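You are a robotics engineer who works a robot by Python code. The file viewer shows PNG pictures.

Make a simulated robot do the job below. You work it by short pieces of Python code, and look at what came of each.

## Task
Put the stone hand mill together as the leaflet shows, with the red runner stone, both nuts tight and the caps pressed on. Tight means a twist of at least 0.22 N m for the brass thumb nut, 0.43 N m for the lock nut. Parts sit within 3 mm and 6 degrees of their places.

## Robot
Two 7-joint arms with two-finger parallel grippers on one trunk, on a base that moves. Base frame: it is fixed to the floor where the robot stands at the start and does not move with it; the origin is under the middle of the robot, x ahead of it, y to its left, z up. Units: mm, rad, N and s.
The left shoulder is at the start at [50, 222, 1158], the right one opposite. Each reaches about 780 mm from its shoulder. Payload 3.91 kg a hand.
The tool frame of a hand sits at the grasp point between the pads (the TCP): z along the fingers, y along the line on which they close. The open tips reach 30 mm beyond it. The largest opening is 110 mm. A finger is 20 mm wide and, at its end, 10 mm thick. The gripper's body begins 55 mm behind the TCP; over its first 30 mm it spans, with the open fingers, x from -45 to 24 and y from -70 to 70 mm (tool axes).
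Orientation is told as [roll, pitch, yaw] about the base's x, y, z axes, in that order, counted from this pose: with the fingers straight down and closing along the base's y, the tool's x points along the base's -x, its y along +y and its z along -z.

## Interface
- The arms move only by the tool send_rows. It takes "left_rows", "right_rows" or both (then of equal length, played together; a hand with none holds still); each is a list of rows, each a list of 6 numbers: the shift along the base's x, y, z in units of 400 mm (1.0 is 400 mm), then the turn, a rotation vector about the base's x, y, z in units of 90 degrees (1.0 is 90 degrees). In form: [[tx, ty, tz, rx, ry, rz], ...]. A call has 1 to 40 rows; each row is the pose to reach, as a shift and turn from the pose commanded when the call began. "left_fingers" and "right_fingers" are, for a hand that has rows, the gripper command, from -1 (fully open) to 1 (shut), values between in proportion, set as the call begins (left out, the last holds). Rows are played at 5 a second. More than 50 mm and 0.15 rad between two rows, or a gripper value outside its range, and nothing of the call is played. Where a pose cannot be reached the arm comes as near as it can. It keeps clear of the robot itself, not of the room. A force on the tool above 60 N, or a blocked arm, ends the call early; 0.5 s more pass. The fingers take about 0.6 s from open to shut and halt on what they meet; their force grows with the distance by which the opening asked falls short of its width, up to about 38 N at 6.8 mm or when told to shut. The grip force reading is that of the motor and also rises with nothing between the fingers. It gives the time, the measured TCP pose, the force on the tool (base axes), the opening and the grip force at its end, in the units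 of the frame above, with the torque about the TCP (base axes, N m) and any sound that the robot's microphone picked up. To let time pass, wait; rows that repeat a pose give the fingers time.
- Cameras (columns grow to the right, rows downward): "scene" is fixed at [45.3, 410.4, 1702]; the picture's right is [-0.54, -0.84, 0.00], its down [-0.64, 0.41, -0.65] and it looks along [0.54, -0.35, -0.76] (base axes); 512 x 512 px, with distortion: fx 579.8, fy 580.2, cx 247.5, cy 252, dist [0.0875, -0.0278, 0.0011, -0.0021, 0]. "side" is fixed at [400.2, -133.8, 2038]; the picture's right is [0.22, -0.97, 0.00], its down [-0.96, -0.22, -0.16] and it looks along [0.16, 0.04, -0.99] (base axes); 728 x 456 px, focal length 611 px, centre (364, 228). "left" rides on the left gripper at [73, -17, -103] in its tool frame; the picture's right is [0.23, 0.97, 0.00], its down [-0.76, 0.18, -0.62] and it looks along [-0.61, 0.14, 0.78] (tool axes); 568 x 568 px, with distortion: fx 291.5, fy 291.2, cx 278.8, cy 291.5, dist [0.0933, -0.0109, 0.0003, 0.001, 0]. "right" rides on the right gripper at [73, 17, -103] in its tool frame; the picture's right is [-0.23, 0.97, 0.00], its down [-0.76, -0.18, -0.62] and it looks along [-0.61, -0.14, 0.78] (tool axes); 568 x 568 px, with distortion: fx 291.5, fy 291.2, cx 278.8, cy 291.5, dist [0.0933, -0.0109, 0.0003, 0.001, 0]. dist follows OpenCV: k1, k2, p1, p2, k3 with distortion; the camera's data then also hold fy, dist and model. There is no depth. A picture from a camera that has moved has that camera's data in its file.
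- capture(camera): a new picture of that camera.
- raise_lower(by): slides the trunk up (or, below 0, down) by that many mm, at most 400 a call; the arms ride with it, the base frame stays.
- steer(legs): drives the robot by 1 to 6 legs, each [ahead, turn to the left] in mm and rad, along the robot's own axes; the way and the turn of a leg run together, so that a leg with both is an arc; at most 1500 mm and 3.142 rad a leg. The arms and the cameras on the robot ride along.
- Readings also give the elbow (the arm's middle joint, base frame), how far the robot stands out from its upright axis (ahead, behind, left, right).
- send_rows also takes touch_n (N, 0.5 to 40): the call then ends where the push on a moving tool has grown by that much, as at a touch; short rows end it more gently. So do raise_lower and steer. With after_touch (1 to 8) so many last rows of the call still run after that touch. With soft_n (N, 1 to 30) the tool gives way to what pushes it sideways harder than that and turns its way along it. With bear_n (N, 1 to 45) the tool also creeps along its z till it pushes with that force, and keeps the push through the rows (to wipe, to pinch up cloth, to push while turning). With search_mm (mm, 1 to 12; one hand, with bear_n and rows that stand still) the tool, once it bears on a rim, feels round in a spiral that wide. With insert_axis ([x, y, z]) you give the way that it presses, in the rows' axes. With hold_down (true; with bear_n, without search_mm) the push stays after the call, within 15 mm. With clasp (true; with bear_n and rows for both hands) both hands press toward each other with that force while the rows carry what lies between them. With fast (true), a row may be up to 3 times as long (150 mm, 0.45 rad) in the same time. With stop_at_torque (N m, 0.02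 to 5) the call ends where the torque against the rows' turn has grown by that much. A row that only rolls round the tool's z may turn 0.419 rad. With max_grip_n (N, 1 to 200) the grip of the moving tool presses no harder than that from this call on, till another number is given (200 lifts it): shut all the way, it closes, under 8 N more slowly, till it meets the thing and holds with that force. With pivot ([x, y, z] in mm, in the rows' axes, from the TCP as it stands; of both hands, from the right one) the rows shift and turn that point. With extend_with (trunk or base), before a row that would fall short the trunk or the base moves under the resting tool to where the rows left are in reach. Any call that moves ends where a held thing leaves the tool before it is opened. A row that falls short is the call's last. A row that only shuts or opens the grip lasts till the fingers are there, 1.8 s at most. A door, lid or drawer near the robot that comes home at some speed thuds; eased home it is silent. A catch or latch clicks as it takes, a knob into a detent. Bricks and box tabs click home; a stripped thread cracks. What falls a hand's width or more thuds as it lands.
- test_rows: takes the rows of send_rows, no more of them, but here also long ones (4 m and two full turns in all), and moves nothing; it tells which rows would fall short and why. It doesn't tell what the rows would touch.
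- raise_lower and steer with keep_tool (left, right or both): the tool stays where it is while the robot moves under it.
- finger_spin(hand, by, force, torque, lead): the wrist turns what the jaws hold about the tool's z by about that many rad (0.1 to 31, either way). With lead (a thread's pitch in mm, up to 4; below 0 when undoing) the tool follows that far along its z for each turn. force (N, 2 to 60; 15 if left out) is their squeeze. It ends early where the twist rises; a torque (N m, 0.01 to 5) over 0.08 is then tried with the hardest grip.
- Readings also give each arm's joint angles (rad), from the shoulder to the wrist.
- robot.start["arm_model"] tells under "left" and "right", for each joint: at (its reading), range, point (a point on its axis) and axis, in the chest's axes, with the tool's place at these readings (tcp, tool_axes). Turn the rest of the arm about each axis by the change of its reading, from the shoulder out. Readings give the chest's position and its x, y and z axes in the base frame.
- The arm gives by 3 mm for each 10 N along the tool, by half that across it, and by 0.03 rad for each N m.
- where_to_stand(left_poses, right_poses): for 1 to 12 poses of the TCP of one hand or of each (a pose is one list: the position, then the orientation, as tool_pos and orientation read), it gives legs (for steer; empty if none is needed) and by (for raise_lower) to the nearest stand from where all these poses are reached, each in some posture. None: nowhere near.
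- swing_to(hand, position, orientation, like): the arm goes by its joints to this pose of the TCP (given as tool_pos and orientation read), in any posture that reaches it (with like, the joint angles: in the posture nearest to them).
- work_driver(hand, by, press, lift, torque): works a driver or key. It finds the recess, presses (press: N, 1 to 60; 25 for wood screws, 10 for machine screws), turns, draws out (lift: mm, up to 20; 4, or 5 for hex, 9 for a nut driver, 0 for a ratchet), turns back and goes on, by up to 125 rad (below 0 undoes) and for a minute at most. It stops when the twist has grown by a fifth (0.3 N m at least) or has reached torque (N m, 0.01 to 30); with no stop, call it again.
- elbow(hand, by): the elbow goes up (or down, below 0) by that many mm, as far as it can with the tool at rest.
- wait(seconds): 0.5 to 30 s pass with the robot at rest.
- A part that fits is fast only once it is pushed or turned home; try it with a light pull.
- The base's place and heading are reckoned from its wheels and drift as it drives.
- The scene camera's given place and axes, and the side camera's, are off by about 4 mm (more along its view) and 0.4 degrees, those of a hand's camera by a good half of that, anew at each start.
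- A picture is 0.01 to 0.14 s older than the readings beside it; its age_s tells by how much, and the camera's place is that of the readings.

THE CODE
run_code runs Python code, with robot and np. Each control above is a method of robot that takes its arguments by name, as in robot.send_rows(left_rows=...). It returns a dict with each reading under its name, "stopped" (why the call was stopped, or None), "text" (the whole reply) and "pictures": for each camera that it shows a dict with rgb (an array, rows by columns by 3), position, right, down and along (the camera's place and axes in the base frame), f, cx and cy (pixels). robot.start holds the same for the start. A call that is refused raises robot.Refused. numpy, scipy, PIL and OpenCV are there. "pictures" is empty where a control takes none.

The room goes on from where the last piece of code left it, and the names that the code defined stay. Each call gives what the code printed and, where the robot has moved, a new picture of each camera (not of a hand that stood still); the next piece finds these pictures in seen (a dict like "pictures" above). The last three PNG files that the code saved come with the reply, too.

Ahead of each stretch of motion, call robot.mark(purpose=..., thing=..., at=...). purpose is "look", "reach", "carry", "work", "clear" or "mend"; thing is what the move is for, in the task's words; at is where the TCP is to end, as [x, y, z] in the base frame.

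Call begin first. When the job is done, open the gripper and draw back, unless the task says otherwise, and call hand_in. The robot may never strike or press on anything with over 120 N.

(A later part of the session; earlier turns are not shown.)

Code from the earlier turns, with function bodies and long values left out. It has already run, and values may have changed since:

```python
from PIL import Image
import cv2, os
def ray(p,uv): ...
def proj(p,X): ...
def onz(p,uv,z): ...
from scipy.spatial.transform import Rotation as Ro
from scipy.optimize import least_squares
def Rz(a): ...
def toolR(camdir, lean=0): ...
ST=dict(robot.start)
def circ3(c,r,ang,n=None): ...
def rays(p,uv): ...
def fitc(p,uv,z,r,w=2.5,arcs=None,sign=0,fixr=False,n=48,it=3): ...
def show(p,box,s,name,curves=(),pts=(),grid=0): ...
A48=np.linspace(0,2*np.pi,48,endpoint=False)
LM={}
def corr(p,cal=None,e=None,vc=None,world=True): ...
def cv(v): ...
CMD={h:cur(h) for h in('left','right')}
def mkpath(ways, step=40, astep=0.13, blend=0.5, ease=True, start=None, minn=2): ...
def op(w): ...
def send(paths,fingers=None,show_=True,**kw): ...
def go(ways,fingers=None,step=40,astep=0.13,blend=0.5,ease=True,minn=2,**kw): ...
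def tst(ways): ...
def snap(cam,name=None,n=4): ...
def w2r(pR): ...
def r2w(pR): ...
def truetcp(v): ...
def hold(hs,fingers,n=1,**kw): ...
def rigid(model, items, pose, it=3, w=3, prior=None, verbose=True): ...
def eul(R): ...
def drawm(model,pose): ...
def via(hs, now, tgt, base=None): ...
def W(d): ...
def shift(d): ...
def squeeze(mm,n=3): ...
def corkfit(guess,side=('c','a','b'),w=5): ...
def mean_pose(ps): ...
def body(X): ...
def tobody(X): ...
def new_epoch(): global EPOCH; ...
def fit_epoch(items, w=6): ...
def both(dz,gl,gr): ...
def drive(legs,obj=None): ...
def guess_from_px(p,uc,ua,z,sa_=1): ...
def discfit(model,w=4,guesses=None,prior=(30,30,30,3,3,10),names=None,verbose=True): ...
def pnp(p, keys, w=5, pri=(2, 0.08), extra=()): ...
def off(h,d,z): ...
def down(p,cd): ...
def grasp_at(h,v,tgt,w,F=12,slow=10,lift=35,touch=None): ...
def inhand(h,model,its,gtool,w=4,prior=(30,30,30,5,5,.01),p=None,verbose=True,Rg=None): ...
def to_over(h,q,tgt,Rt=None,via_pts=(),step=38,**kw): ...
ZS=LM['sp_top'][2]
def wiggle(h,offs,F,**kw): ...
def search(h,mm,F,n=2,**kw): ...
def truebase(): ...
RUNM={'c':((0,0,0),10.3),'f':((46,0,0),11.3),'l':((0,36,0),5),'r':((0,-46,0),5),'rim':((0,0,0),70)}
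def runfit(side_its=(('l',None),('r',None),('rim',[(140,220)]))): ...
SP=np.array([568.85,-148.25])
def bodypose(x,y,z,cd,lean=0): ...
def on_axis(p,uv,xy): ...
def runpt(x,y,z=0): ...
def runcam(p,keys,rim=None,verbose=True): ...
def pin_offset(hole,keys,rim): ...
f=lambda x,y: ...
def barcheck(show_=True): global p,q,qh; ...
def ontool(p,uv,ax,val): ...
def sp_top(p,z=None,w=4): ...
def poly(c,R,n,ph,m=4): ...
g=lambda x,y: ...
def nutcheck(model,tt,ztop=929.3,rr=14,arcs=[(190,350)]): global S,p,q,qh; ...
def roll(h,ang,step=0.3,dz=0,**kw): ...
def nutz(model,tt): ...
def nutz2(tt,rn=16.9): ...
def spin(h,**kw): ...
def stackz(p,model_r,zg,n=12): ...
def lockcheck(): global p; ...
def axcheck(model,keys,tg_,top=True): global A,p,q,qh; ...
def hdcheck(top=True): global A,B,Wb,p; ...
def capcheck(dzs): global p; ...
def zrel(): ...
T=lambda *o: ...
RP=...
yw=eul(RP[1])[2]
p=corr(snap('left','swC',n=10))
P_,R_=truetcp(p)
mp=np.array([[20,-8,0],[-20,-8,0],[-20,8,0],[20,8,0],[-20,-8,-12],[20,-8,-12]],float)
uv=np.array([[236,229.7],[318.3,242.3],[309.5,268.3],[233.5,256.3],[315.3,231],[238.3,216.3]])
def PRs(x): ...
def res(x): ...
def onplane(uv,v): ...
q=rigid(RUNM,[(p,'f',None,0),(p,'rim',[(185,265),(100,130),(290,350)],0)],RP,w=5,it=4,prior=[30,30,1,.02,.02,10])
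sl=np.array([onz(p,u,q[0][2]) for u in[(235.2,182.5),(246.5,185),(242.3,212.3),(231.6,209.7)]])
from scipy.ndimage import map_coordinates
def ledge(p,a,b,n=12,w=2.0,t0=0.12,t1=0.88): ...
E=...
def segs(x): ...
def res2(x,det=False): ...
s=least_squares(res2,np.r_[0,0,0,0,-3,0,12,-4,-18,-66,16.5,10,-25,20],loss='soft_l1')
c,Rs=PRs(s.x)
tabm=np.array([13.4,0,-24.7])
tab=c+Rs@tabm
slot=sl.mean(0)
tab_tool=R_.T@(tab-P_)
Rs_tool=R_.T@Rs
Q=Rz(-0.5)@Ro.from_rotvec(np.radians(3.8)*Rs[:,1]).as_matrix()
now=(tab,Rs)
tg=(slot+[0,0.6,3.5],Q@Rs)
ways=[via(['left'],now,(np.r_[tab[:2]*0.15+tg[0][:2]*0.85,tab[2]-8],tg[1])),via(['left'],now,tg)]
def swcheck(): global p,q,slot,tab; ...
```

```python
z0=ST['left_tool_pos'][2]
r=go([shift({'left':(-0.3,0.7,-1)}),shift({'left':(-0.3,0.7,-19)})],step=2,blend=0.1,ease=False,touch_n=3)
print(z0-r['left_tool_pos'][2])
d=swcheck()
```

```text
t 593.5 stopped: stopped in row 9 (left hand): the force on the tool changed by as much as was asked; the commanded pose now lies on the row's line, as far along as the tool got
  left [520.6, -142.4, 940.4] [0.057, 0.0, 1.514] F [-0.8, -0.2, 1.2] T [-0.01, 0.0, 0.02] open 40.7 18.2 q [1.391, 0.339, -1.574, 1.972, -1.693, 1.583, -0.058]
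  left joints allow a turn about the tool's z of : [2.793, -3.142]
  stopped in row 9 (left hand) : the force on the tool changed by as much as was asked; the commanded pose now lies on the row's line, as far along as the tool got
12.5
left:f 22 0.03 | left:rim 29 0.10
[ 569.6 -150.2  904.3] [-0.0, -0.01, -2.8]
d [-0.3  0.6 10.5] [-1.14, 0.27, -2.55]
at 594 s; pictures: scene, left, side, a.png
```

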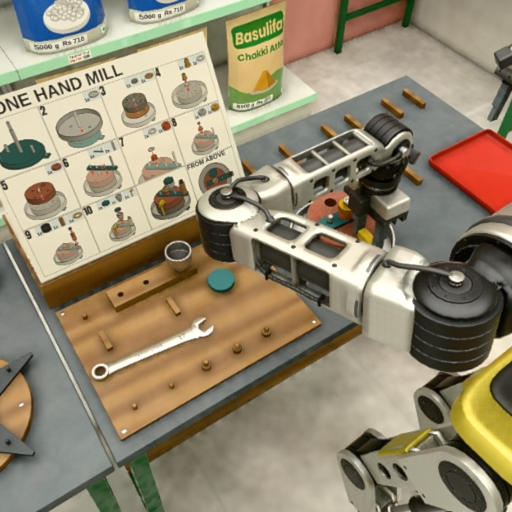

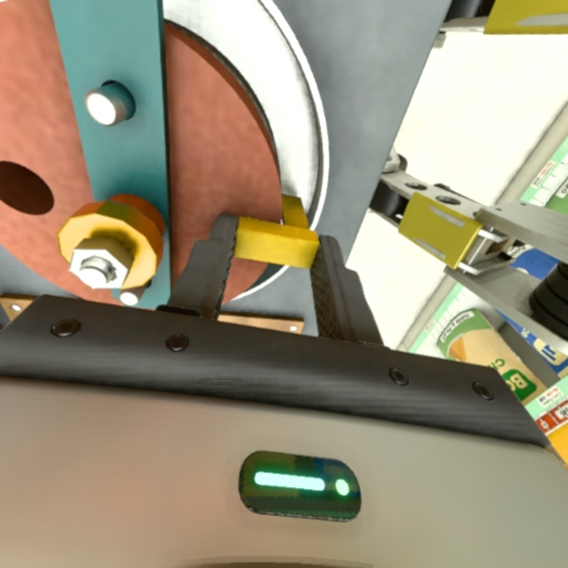

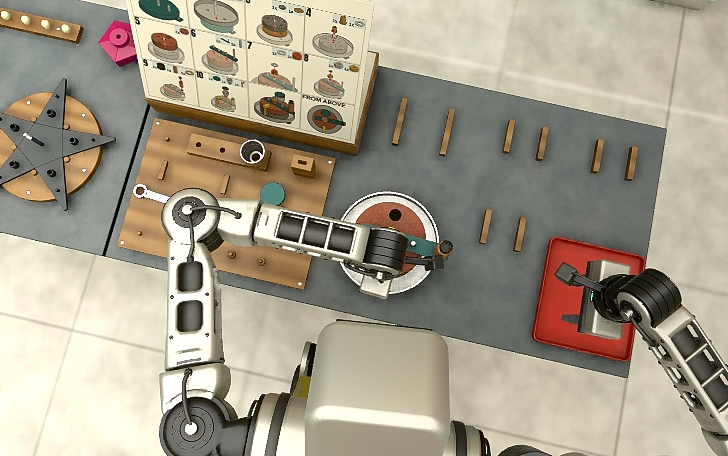

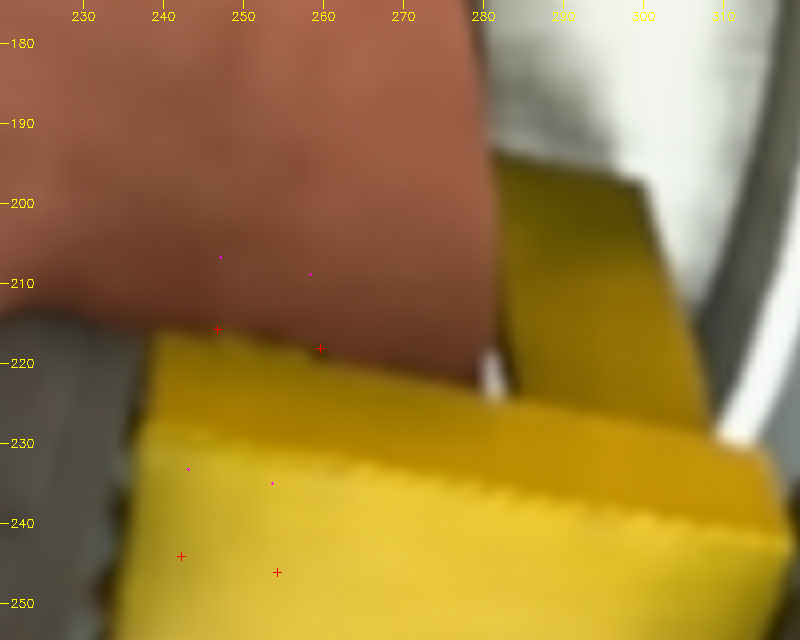

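```python
P0,R0c=r2w(CMD['left']);HP=np.array([679.8,145.9,890.1])
robot.mark(purpose='clear',thing='yellow sweeper',at=list(CMD['left'][0]+[0,0,55]))
hold(['left'],{'left':op(52)},show_=False)
ways=[W({'left':(P0+[-2,0,58],R0c)}),W({'left':down([590,20,1010],228)}),W({'left':down(HP+[-8,-8,100],184)}),W({'left':down(HP+[0,0,30+16],180)})]
print(tst(ways+[W({'left':down(HP+[0,0,15],180)})]))
robot.mark(purpose='reach',thing='hopper',at=list(ways[-1]['left'][0]))
path=mkpath(ways,42,0.13,0.35)
r=send({'left':path['left'][:3]},show_=False) if 0 else None
r=go(ways,{'left':op(60)},step=42,blend=0.35)
p=corr(snap('left','hpA',n=10));P_,R_=truetcp(p)
a=fitc(p,HP,None,24.3,w=4);print(P_,a['c'],a['r'])
show(p,(190,130,370,310),5,'a.png',[circ3(a['c'],a['r'],A48)],grid=10)
pc=corr(snap('scene','sc7',n=10));show(pc,(290,150,420,290),6,'b.png')
```

```text
every row is in reach
t 598.0 stopped: None
  left [696.8, 148.9, 936.2] [0.001, -0.001, -0.002] F [0.2, 0.9, -0.2] T [-0.01, -0.01, -0.02] open 60.5 0.0 q [1.381, 0.829, -1.461, 1.382, -1.689, 1.517, -2.658]
  left joints allow a turn about the tool's z of : [0.349, -5.585]
[680.3 147.3 936.9] [681.4 146.2 890.1] 22.76594469144581
at 598 s; pictures: scene, left, side, a.png, b.png
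```

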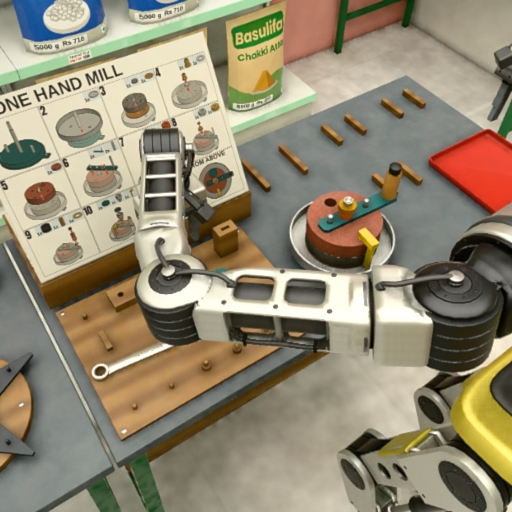

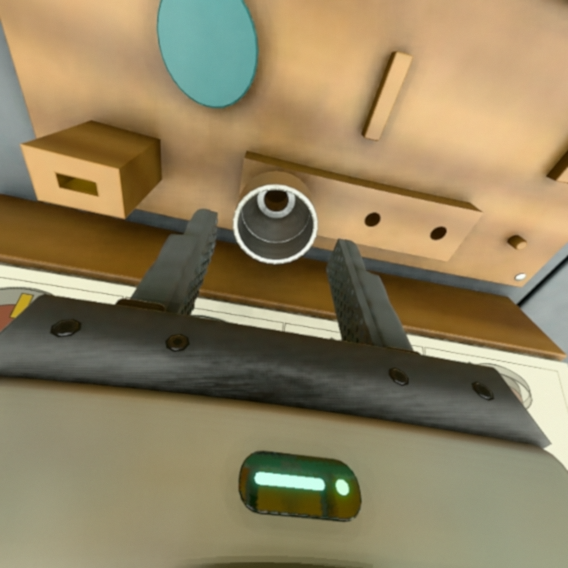

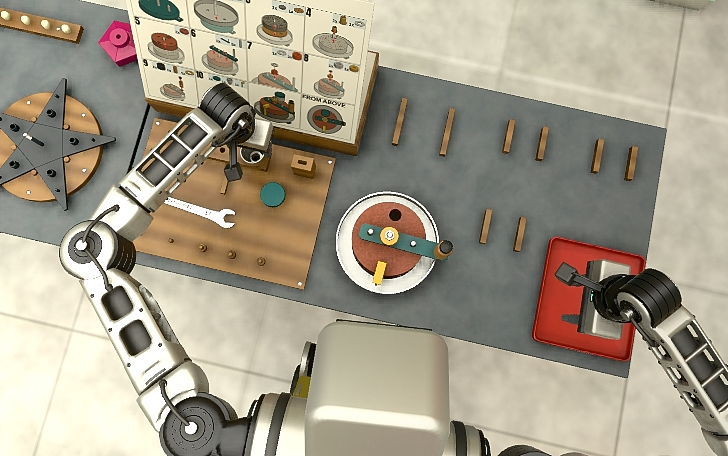

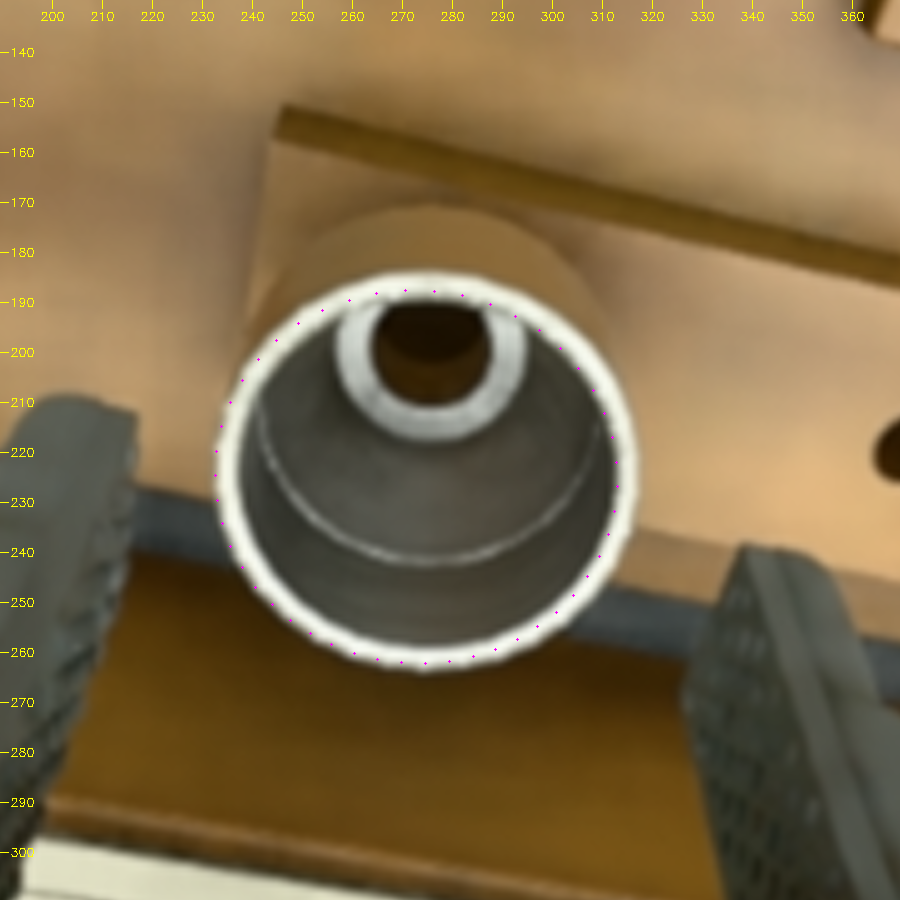

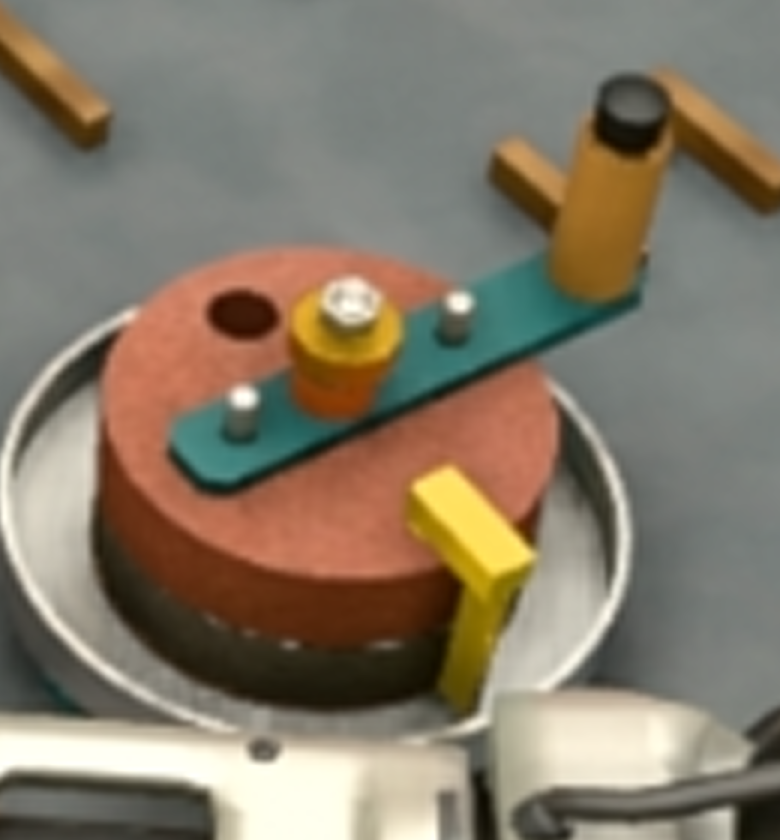

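```python
for sg in(1,-1):
    a=fitc(p,np.array([681,146.5,890.1]),None,23,w=4,sign=sg);print(sg,a['c'],a['r'],a['rms'])
    if a['r']>23: ao=a;SG=sg
for z in(849,851,853):
    for rr,sg in((8.2,-SG),(13,SG)):
        t=fitc(p,np.array([*ao['c'][:2],z]),None,rr,w=3,sign=sg,arcs=[(-110,110)]);print(z,t['c']-ao['c'],round(t['r'],2))
for z in(866,868,870,872): print(z,onz(p,(276,242.3),z)-ao['c'],onz(p,(276,170.7),z)-ao['c'])
```

```text
1 [680.4 147.3 890.1] 21.38835688987031 0.05006861206830152
-1 [680.7 147.3 890.1] 23.956594804514115 0.12946875299867128
849 [ -0.2  -0.  -41.1] 8.29
849 [ -0.    0.  -41.1] 12.68
851 [ -1.   -0.2 -39.1] 8.2
851 [ -0.8  -0.1 -39.1] 12.55
853 [ -1.7  -0.3 -37.1] 8.12
853 [ -1.6  -0.3 -37.1] 12.42
866 [ 22.2   5.3 -24.1] [-22.9  -4.8 -24.1]
868 [ 21.1   5.  -22.1] [-23.5  -4.9 -22.1]
870 [ 20.    4.8 -20.1] [-24.1  -5.  -20.1]
872 [ 18.9   4.6 -18.1] [-24.7  -5.1 -18.1]
at 598 s; pictures: none, as the robot has not moved
```

```python
Rg=toolR(180);tg=(np.array([680.55,147.3,890.1])-Rg@np.array([0.3,0.35,14]),Rg)
robot.mark(purpose='reach',thing='hopper',at=list(w2r(tg)[0]))
r=grasp_at('left',p,tg,60,F=20)
HPM={'o':((0,0,0),24.0),'i':((0,0,0),21.4),'t':((0,0,-41.1),8.25),'s':((0,0,-41.1),12.65)}
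p,qh,t_=inhand('left',HPM,[('i',None,1),('t',[(-80,80)],1),('s',[(-80,80)],-1)],(0.3,0.35,14),prior=(30,30,30,5,5,.01),w=4);P_,R_=truetcp(p);print(P_,qh[0])
show(p,(190,170,370,330),5,'a.png',drawm(HPM,qh))
```

```text
t 600.6 stopped: None
  left [697.4, 148.4, 902.2] [0.001, -0.001, -0.002] F [0.6, 0.7, 0.8] T [-0.03, 0.03, 0.01] open 47.2 16.8 q [1.323, 0.808, -1.478, 1.346, -1.717, 1.449, -2.67]
  left_mean force : [0.08, -0.37, 0.07]
  right_mean force : [-0.05, 0.04, -0.03]
  left joints allow a turn about the tool's z of : [0.349, -5.76]
left:i 120 0.10 | left:t 14 0.19 | left:s 13 0.14
in hand [1.28, 0.39, 13.26] tilt toward x,y [-0.2, 0.1]
[681.4 147.5 903.3] [680.1 147.8 890. ]
at 601 s; pictures: scene, left, side, a.png
```

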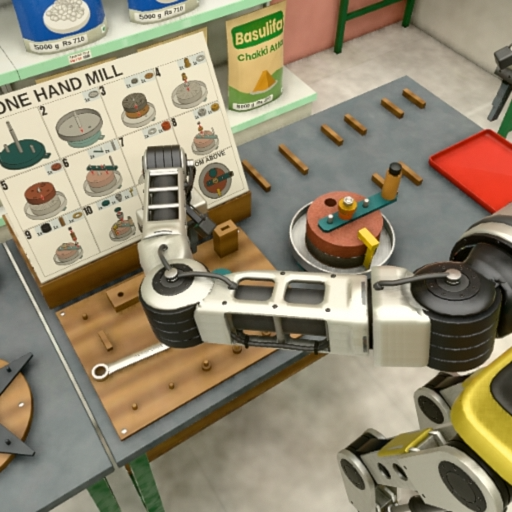

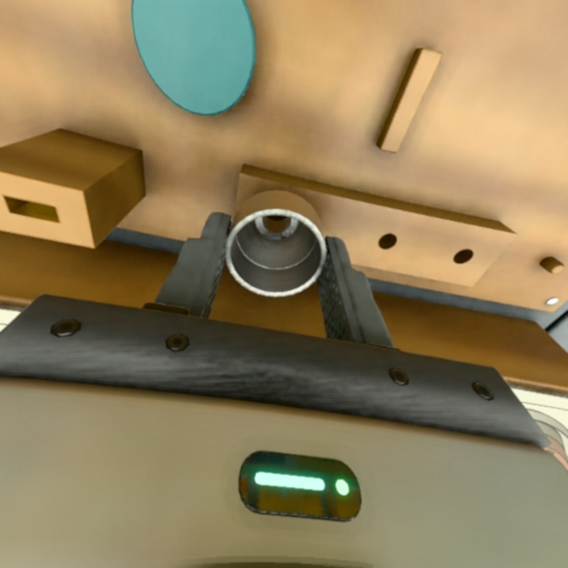

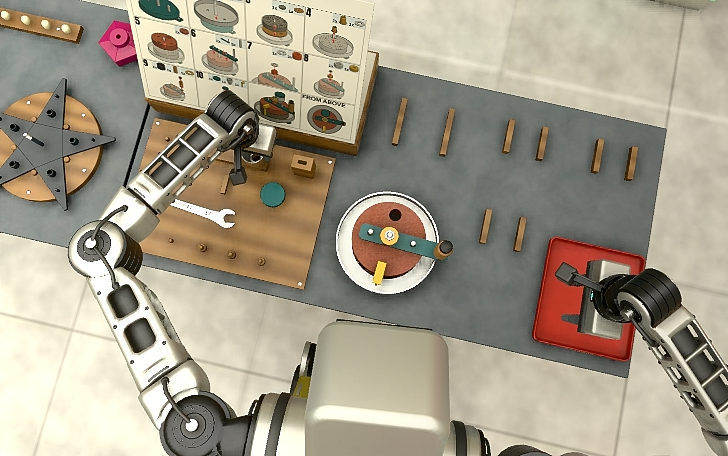

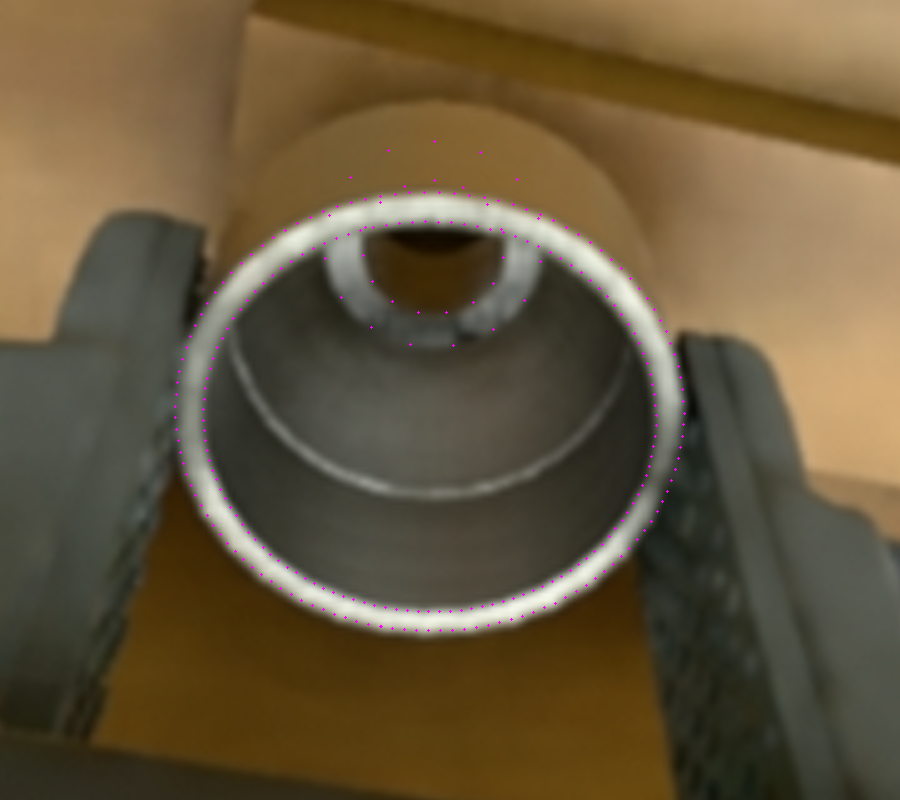

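```python
hp_t=t_.copy()
ps=corr(snap('side',n=8));pc=corr(snap('scene',n=8))
RP=rigid(RUNM,[(ps,'f',None,0),(ps,'rim',[(20,70),(120,160),(200,240),(290,340)],0),(pc,'f',None,0),(pc,'rim',[(100,160)],0)],RP,w=3,it=4,prior=[30,30,.1,.02,.02,10]);yw=eul(RP[1])[2];print(RP[0],yw)
FH=runpt(46,0);tgt=FH+[10,0,68];Rt=toolR(180);Pt=tgt-Rt@hp_t
Pc,Rc_=r2w(CMD['left'])
ways=[W({'left':(Pc+[0,0,40],Rc_)}),W({'left':(Pc+[-14,-35,95],Rc_)}),W({'left':(Pt+[4,45,14],Rt)}),W({'left':(Pt,Rt)})]
print(Pt,tst(ways+[W({'left':(Pt+[-10,0,-28],Rt)})]))
robot.mark(purpose='carry',thing='hopper',at=list(ways[-1]['left'][0]+[-10,0,-26]))
r=go(ways,step=32,blend=0.4)
def hpcheck(arcs):
    global p,qh,q,F_
    p,qh,t_=inhand('left',HPM,[('i',None,1),('t',[(-80,80)],1),('s',[(-80,80)],-1)],hp_t,prior=(30,30,.3,2,2,.01),w=3,p=corr(snap('left',n=10)))
    q=rigid(RUNM,[(p,'rim',[(100,165),(195,250)],0)]+([(p,'f',arcs,0)] if arcs else []),RP,w=5,it=4,prior=[30,30,1,.02,.02,.3]);print(q[0],eul(q[1]))
    F_=q[0]+q[1]@np.array([46,0,0]);bot=qh[0]+qh[1]@np.array([0,0,-56]);print('d',F_-bot)
    show(p,(130,20,430,320),3,'a.png',drawm(HPM,qh)+drawm(RUNM,q));return F_-bot
d=hpcheck([(120,240)])
pc=corr(snap('scene',n=10));u=proj(pc,qh[0]-[0,0,30]);show(pc,(u[0]-35,u[1]-35,u[0]+35,u[1]+40),10,'b.png',[circ3(np.array([*tgt[:2],tgt[2]-56]),11,A48)])
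```

```text
side:f 32 0.16 | side:rim 50 0.14 | scene:f 32 0.07 | scene:rim 20 0.06
[ 569.8 -148.8  905.7] -2.73
[ 627.  -151.4  987. ] every row is in reach
t 603.8 stopped: None
  left [644.0, -145.2, 986.6] [0.003, -0.001, -0.002] F [-0.6, 0.4, 0.2] T [-0.04, -0.02, 0.02] open 47.2 18.3 q [1.487, 0.239, -1.48, 1.522, -1.655, 1.637, -1.932]
  left joints allow a turn about the tool's z of : [1.047, -5.061]
left:i 120 0.17 | left:t 14 0.22 | left:s 14 0.12
in hand [1.89, 0.28, 12.49] tilt toward x,y [-0.4, -0.2]
left:rim 10 0.07 | left:f 10 0.04
[ 571.  -148.3  905.8] [-0.0, -0.01, -2.75]
d [ -9.1  -2.7 -12.9]
at 604 s; pictures: scene, left, side, a.png, b.png
```

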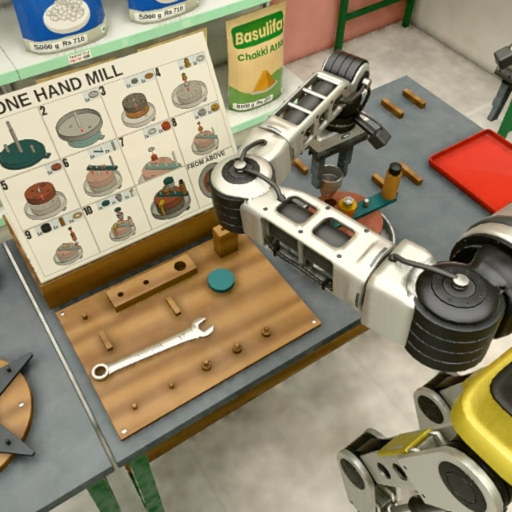

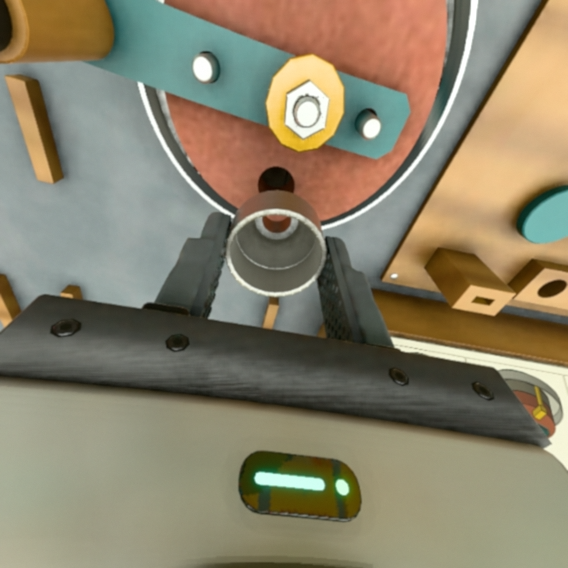

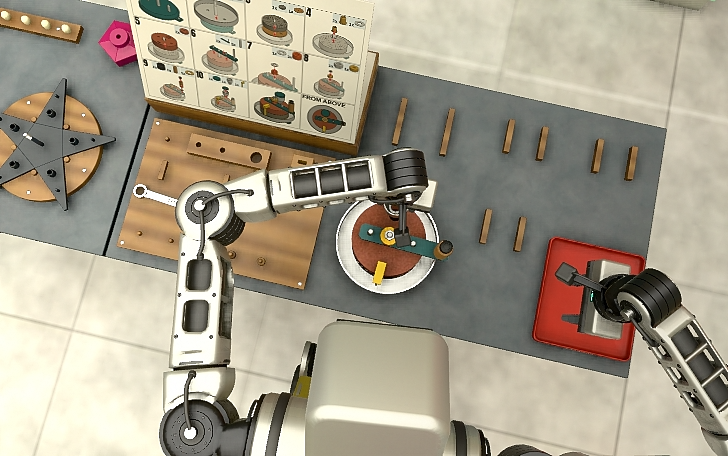

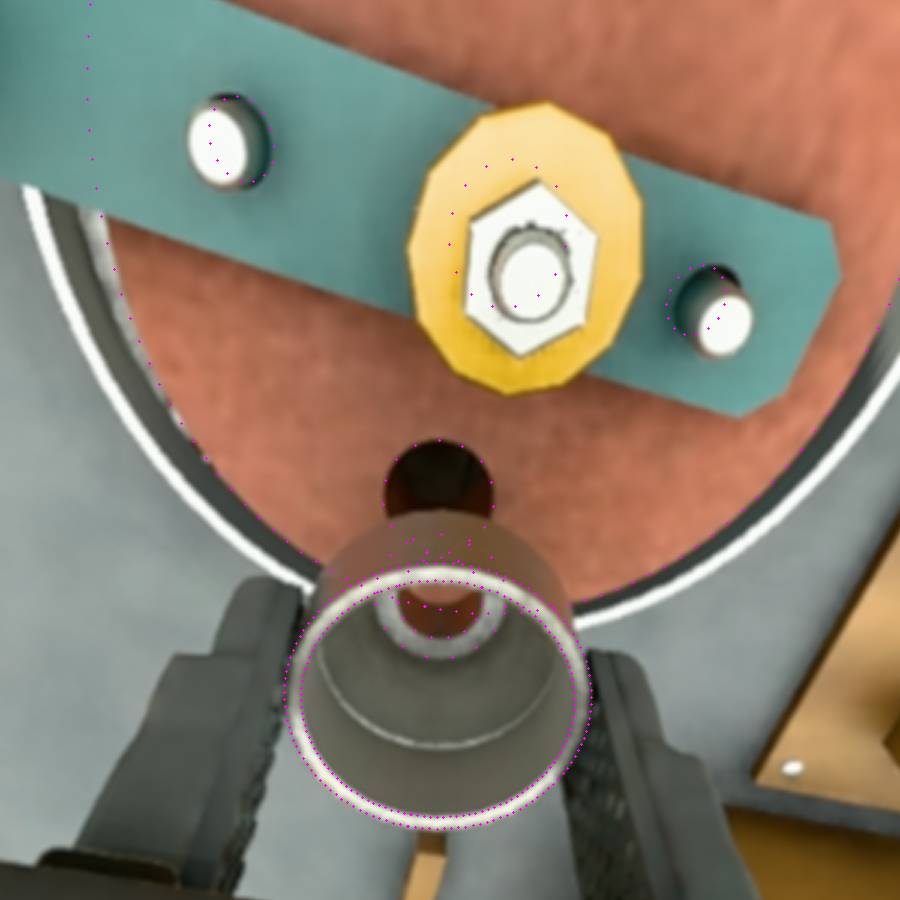

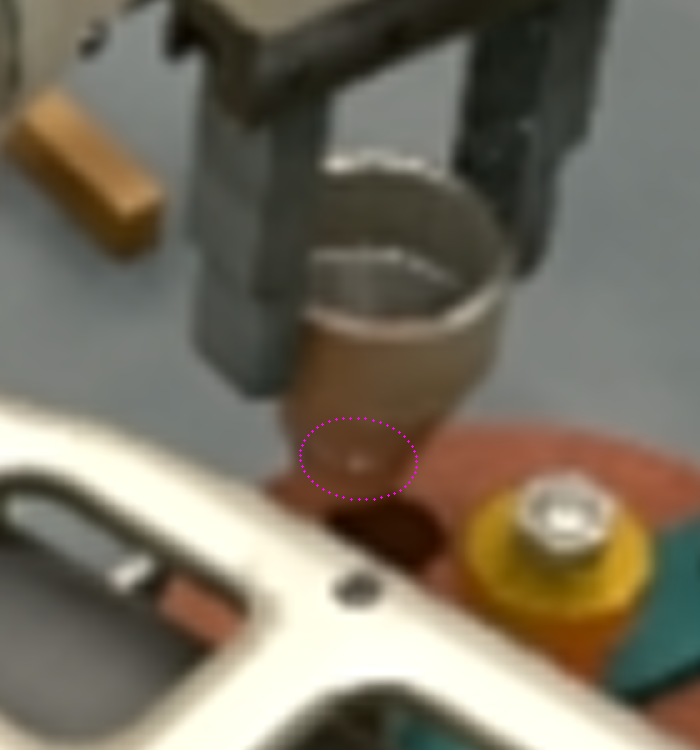

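```python
for L in(53,55,57,59): print(L,onz(p,(130+440/3,20+601/3),qh[0][2]-L)-qh[0])
r=go([shift({'left':(-9.4,-2.4,-7.5)})],step=8,show_=False)
d=hpcheck([(150,230)])
```

```text
53 [  6.3   1.6 -53. ]
55 [  7.2   1.7 -55. ]
57 [  8.1   1.9 -57. ]
59 [  9.    2.1 -59. ]
left:i 120 0.18 | left:t 14 0.23 | left:s 14 0.14
in hand [1.92, 0.28, 12.43] tilt toward x,y [-0.3, -0.0]
left:rim 15 0.15 | left:f 6 0.36
[ 571.  -148.5  906.1] [-0.0, -0.01, -2.68]
d [ 1.3  1.7 -6.2]
at 605 s; pictures: scene, left, side, a.png
```

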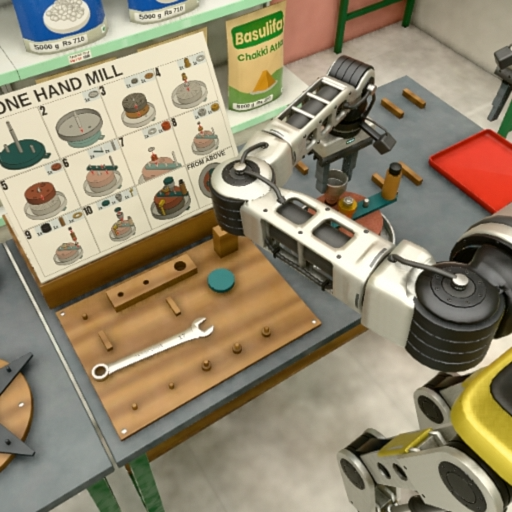

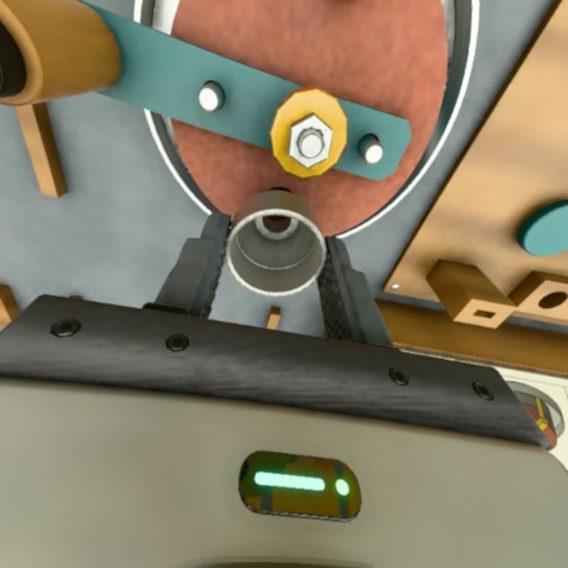

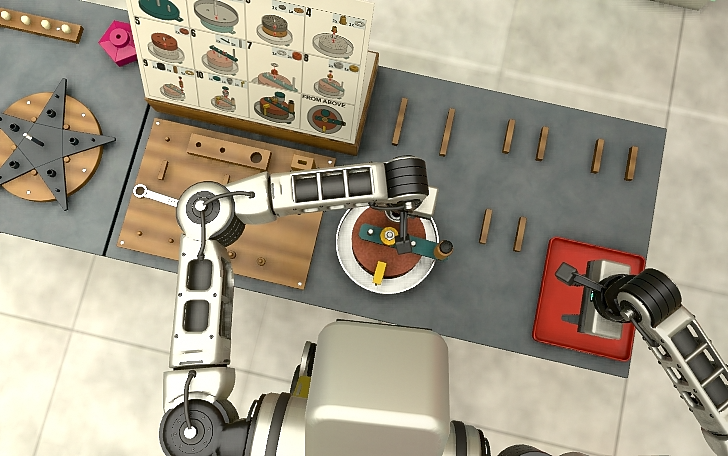

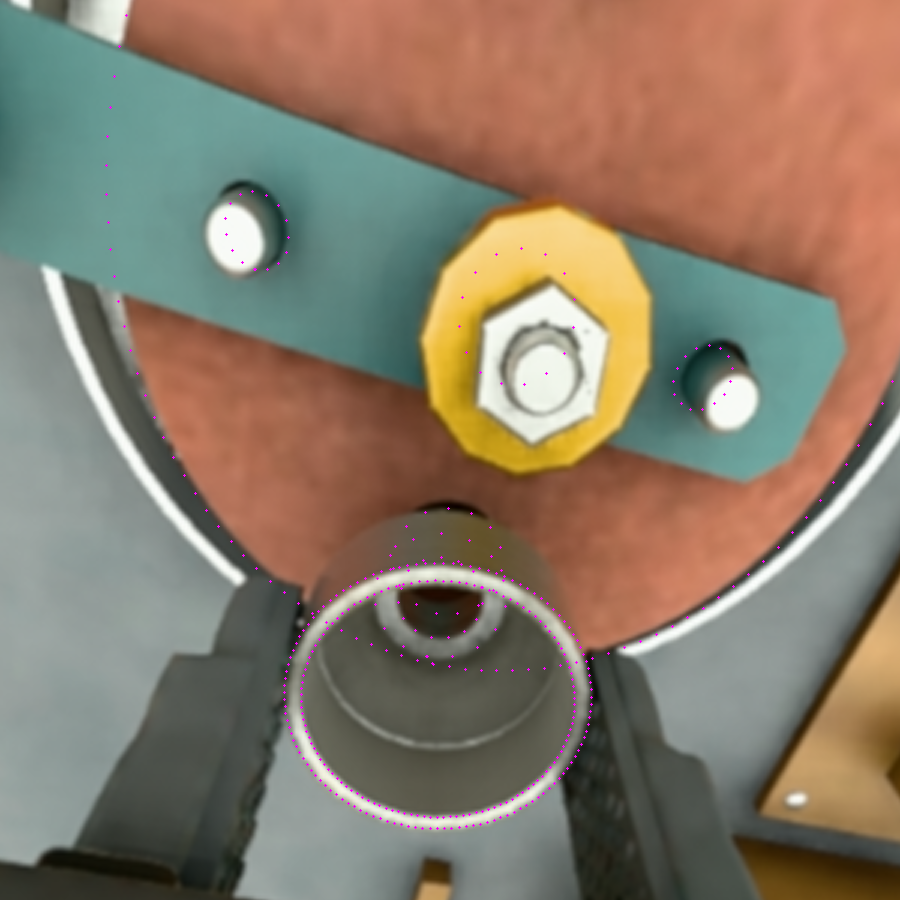

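```python
RM2=dict(RUNM);RM2['sp']=(tuple(RP[1].T@(np.array([*SP[:2],ZS])-RP[0])),4.1)
def hpcheck2():
    global q,F_
    q=rigid(RM2,[(p,'rim',[(20,100),(250,320)],0),(p,'sp',None,0)],RP,w=5,it=4,prior=[30,30,30,.02,.02,.05]);print(q[0],eul(q[1]))
    F_=q[0]+q[1]@np.array([46,0,0]);bot=qh[0]+qh[1]@np.array([0,0,-57]);print('d',F_-bot)
    show(p,(130,60,430,320),3,'a.png',drawm(RM2,q));return F_-bot
d=hpcheck2()
```

```text
left:rim 35 0.13 | left:sp 32 0.17
[ 569.9 -148.6  904.8] [0.16, -0.01, -2.73]
d [ 0.3  1.5 -6.4]
at 605 s; pictures: a.png
```

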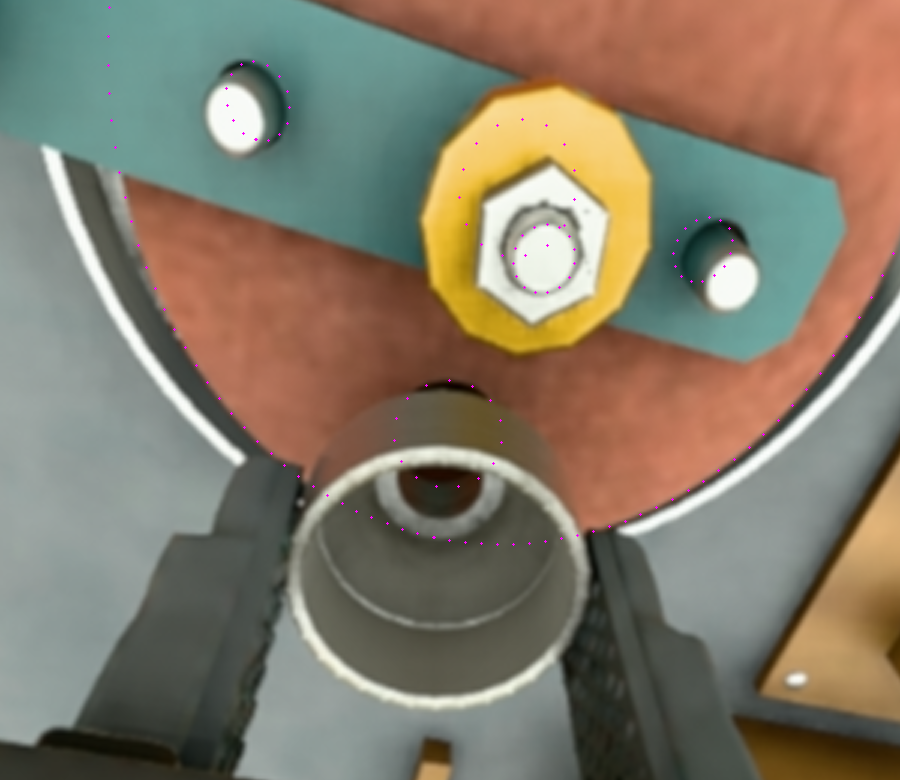

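```python
z0=ST['left_tool_pos'][2]
r=go([shift({'left':(0.1,1.4,-2)}),shift({'left':(0.1,1.4,-27)})],step=2.5,blend=0.1,ease=False,touch_n=4)
print(z0-r['left_tool_pos'][2])
p,qh,t_=inhand('left',HPM,[('i',None,1),('t',[(-80,80)],1),('s',[(-80,80)],-1)],hp_t,prior=(30,30,.3,2,2,.01),w=3,p=corr(snap('left',n=10)))
d=hpcheck2()
```

```text
t 607.5 stopped: stopped in row 10 (left hand): the force on the tool changed by as much as was asked; the commanded pose now lies on the row's line, as far along as the tool got
  left [634.1, -148.5, 961.9] [0.001, -0.001, -0.002] F [0.2, -0.3, 0.5] T [0.03, 0.0, 0.0] open 47.2 17.5 q [1.447, 0.239, -1.511, 1.552, -1.693, 1.597, -1.902]
  left joints allow a turn about the tool's z of : [1.047, -5.061]
  stopped in row 10 (left hand) : the force on the tool changed by as much as was asked; the commanded pose now lies on the row's line, as far along as the tool got
16.600000000000023
left:i 120 0.21 | left:t 14 0.18 | left:s 14 0.13
in hand [1.89, 0.28, 12.49] tilt toward x,y [-0.4, 0.1]
left:rim 27 0.40 | left:sp 28 0.51
[ 570.4 -149.   907.2] [-0.0, -0.01, -2.73]
d [-0.8  1.2 14.3]
at 607 s; pictures: scene, left, side, a.png
```

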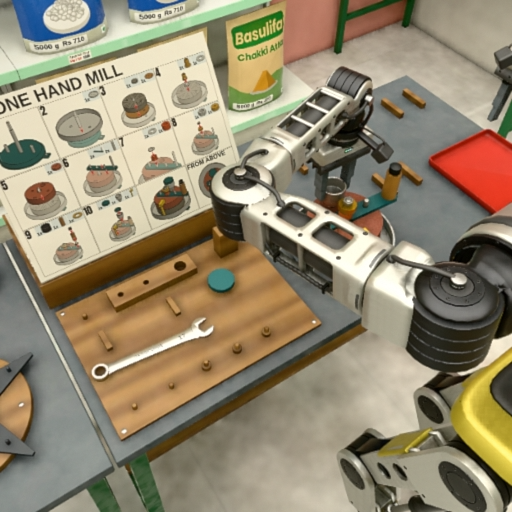

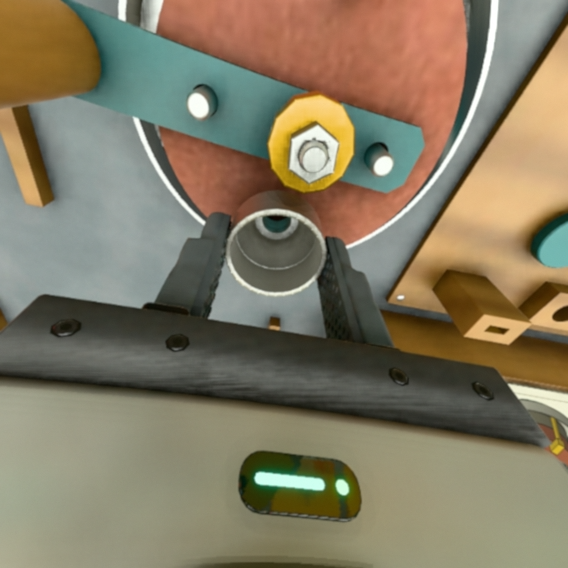

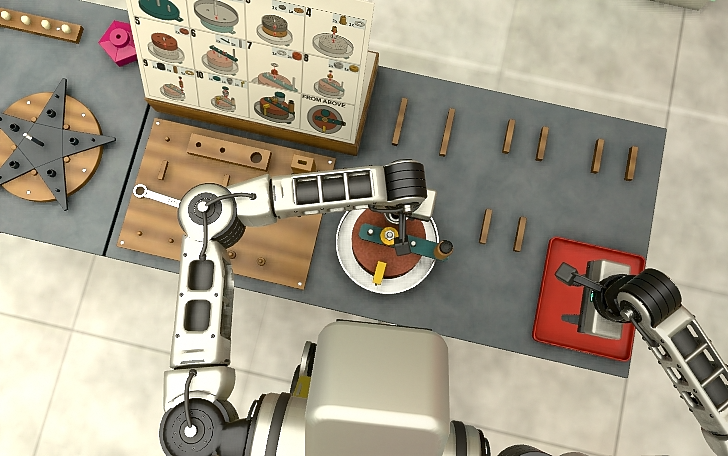

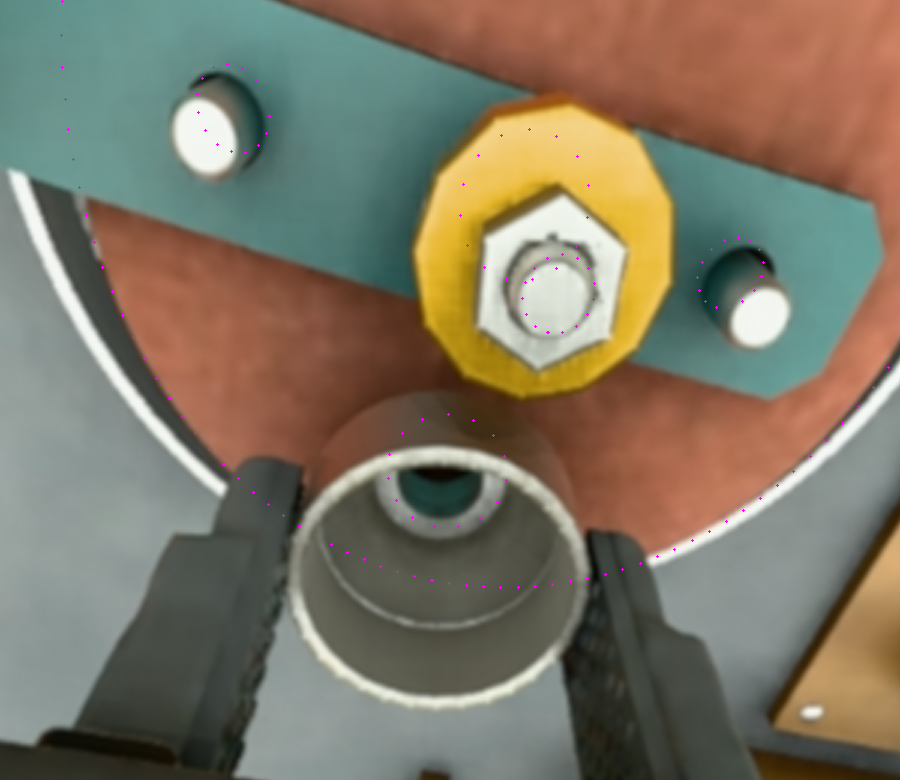

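```python
LD=np.array(LM['lid']);ims=[]
for v in('hxA','thA','w2A','hpA'):
    pv=cv(v);a=fitc(pv,LD,None,24.5,w=4);print(v,a['c'],a['r'],a['rms'],pv['position'])
    u=proj(pv,LD);im=show(pv,(u[0]-80,u[1]-80,u[0]+80,u[1]+80),3,None,[circ3(a['c']-[0,0,z],a['r'],A48[::2] if hasattr(A48,'__getitem__') else A48) for z in(0,6)]);ims.append(np.clip((im/255.)**0.7*255,0,255).astype(np.uint8))
ims=[cv2.resize(i,(480,480)) for i in ims]
Image.fromarray(np.vstack([np.hstack(ims[:2]),np.hstack(ims[2:])])).save('a.png')
u=proj(p,LD);print(u);show(p,(500,190,568,290),8,'b.png',[circ3(LD-[0,0,z],24.5,A48) for z in(0,6,14.7)])
```

```text
hxA [614.9  96.7 843.2] 24.09515154170278 0.14287695717497229 [567.9 -11.6 990. ]
thA [613.5  96.6 843.2] 23.97398693605739 0.1502145112434724 [553.7  28.9 994.8]
w2A [613.7  96.2 843.2] 25.17739857270067 0.08541470095861117 [457.7   9.5 960.2]
hpA [615.   97.4 843.2] 24.35112613099978 0.2155173792094676 [ 606.6  133.1 1042.6]
[579.4 240.2]
at 607 s; pictures: a.png, b.png
```

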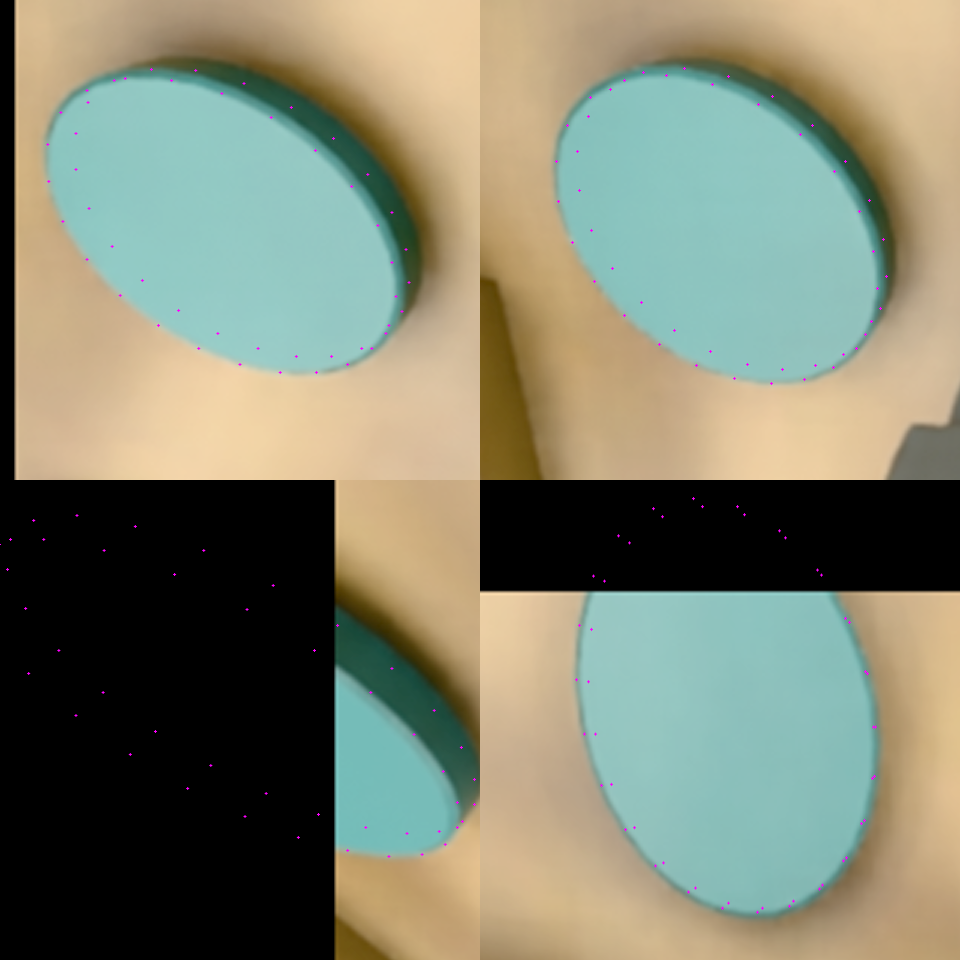

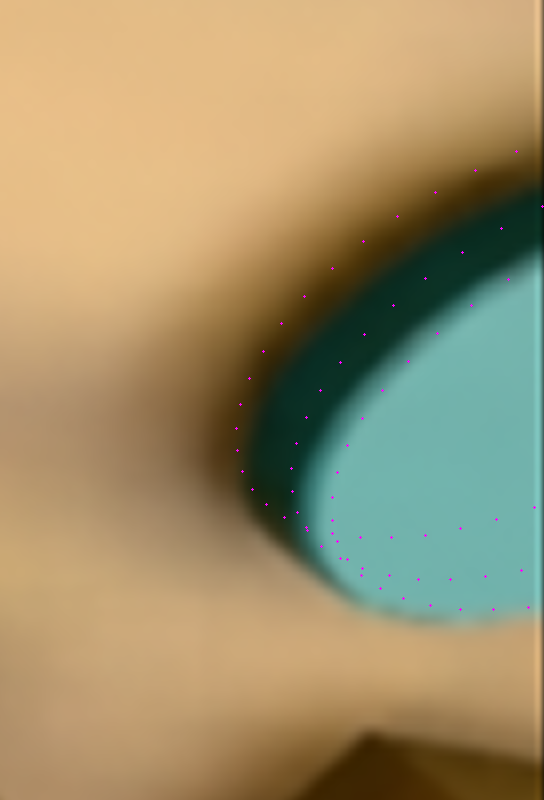

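```python
P0,R0c=r2w(CMD['left'])
robot.mark(purpose='clear',thing='hopper',at=list(CMD['left'][0]+[0,0,38]))
hold(['left'],{'left':op(63)},show_=False)
ways=[W({'left':(P0+[0,0,42],R0c)}),W({'left':down([614,30,985],180)}),W({'left':down(LD+[0,-2,90],180)}),W({'left':down(LD+[0,0,21.5+24],180)})]
print(tst(ways+[W({'left':down(LD+[0,0,21.5],180)})]))
robot.mark(purpose='reach',thing='teal lid',at=list(ways[-1]['left'][0]))
r=go(ways,step=42,blend=0.3)
p=corr(snap('left','ldA',n=10));P_,R_=truetcp(p)
a=fitc(p,LD-[0,0,1],None,25,w=4,arcs=[(-100,100)]);b=fitc(p,LD,None,24.1,w=3,arcs=[(120,240)]);print(P_,a['c'],a['r'],b['c'],b['r'])
show(p,(190,130,370,310),5,'a.png',[circ3(a['c'],a['r'],A48),circ3(a['c']-[0,0,9],a['r'],A48)],grid=10)
ps=corr(snap('side','sd8',n=10));pc=corr(snap('scene','sc8',n=10))
HR=runpt(46,0)+[0,0,42.3]
qh=rigid(HPM,[(pp,k,None,sg) for pp in(ps,pc) for k,sg in(('i',1),('o',-1))],(HR,np.eye(3)),w=2.5,it=4,prior=[30,30,30,3,3,.01]);print(HR,qh[0],eul(qh[1]))
u=proj(pc,HR);show(pc,(u[0]-35,u[1]-30,u[0]+45,u[1]+50),9,'b.png',[circ3(qh[0],24,A48)])
```

```text
every row is in reach
t 610.4 stopped: None
  left [632.1, 97.1, 888.3] [0.001, 0.001, -0.002] F [0.6, -0.6, -0.3] T [0.0, -0.03, 0.03] open 63.4 0.0 q [1.279, 0.897, -1.515, 1.709, -1.775, 1.426, -2.388]
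  left joints allow a turn about the tool's z of : [0.524, -5.411]
[617.5  95.  888.7] [615.7  96.5 842.2] 24.70845409989723 [615.3  96.4 843.2] 24.788922755201366
side:i 118 0.15 | side:o 109 0.14 | scene:i 120 0.51 | scene:o 120 0.26
[ 615.8 -151.   948. ] [ 615.9 -151.7  949.4] [-0.93, -0.23, 0.0]
at 610 s; pictures: scene, left, side, a.png, b.png
```

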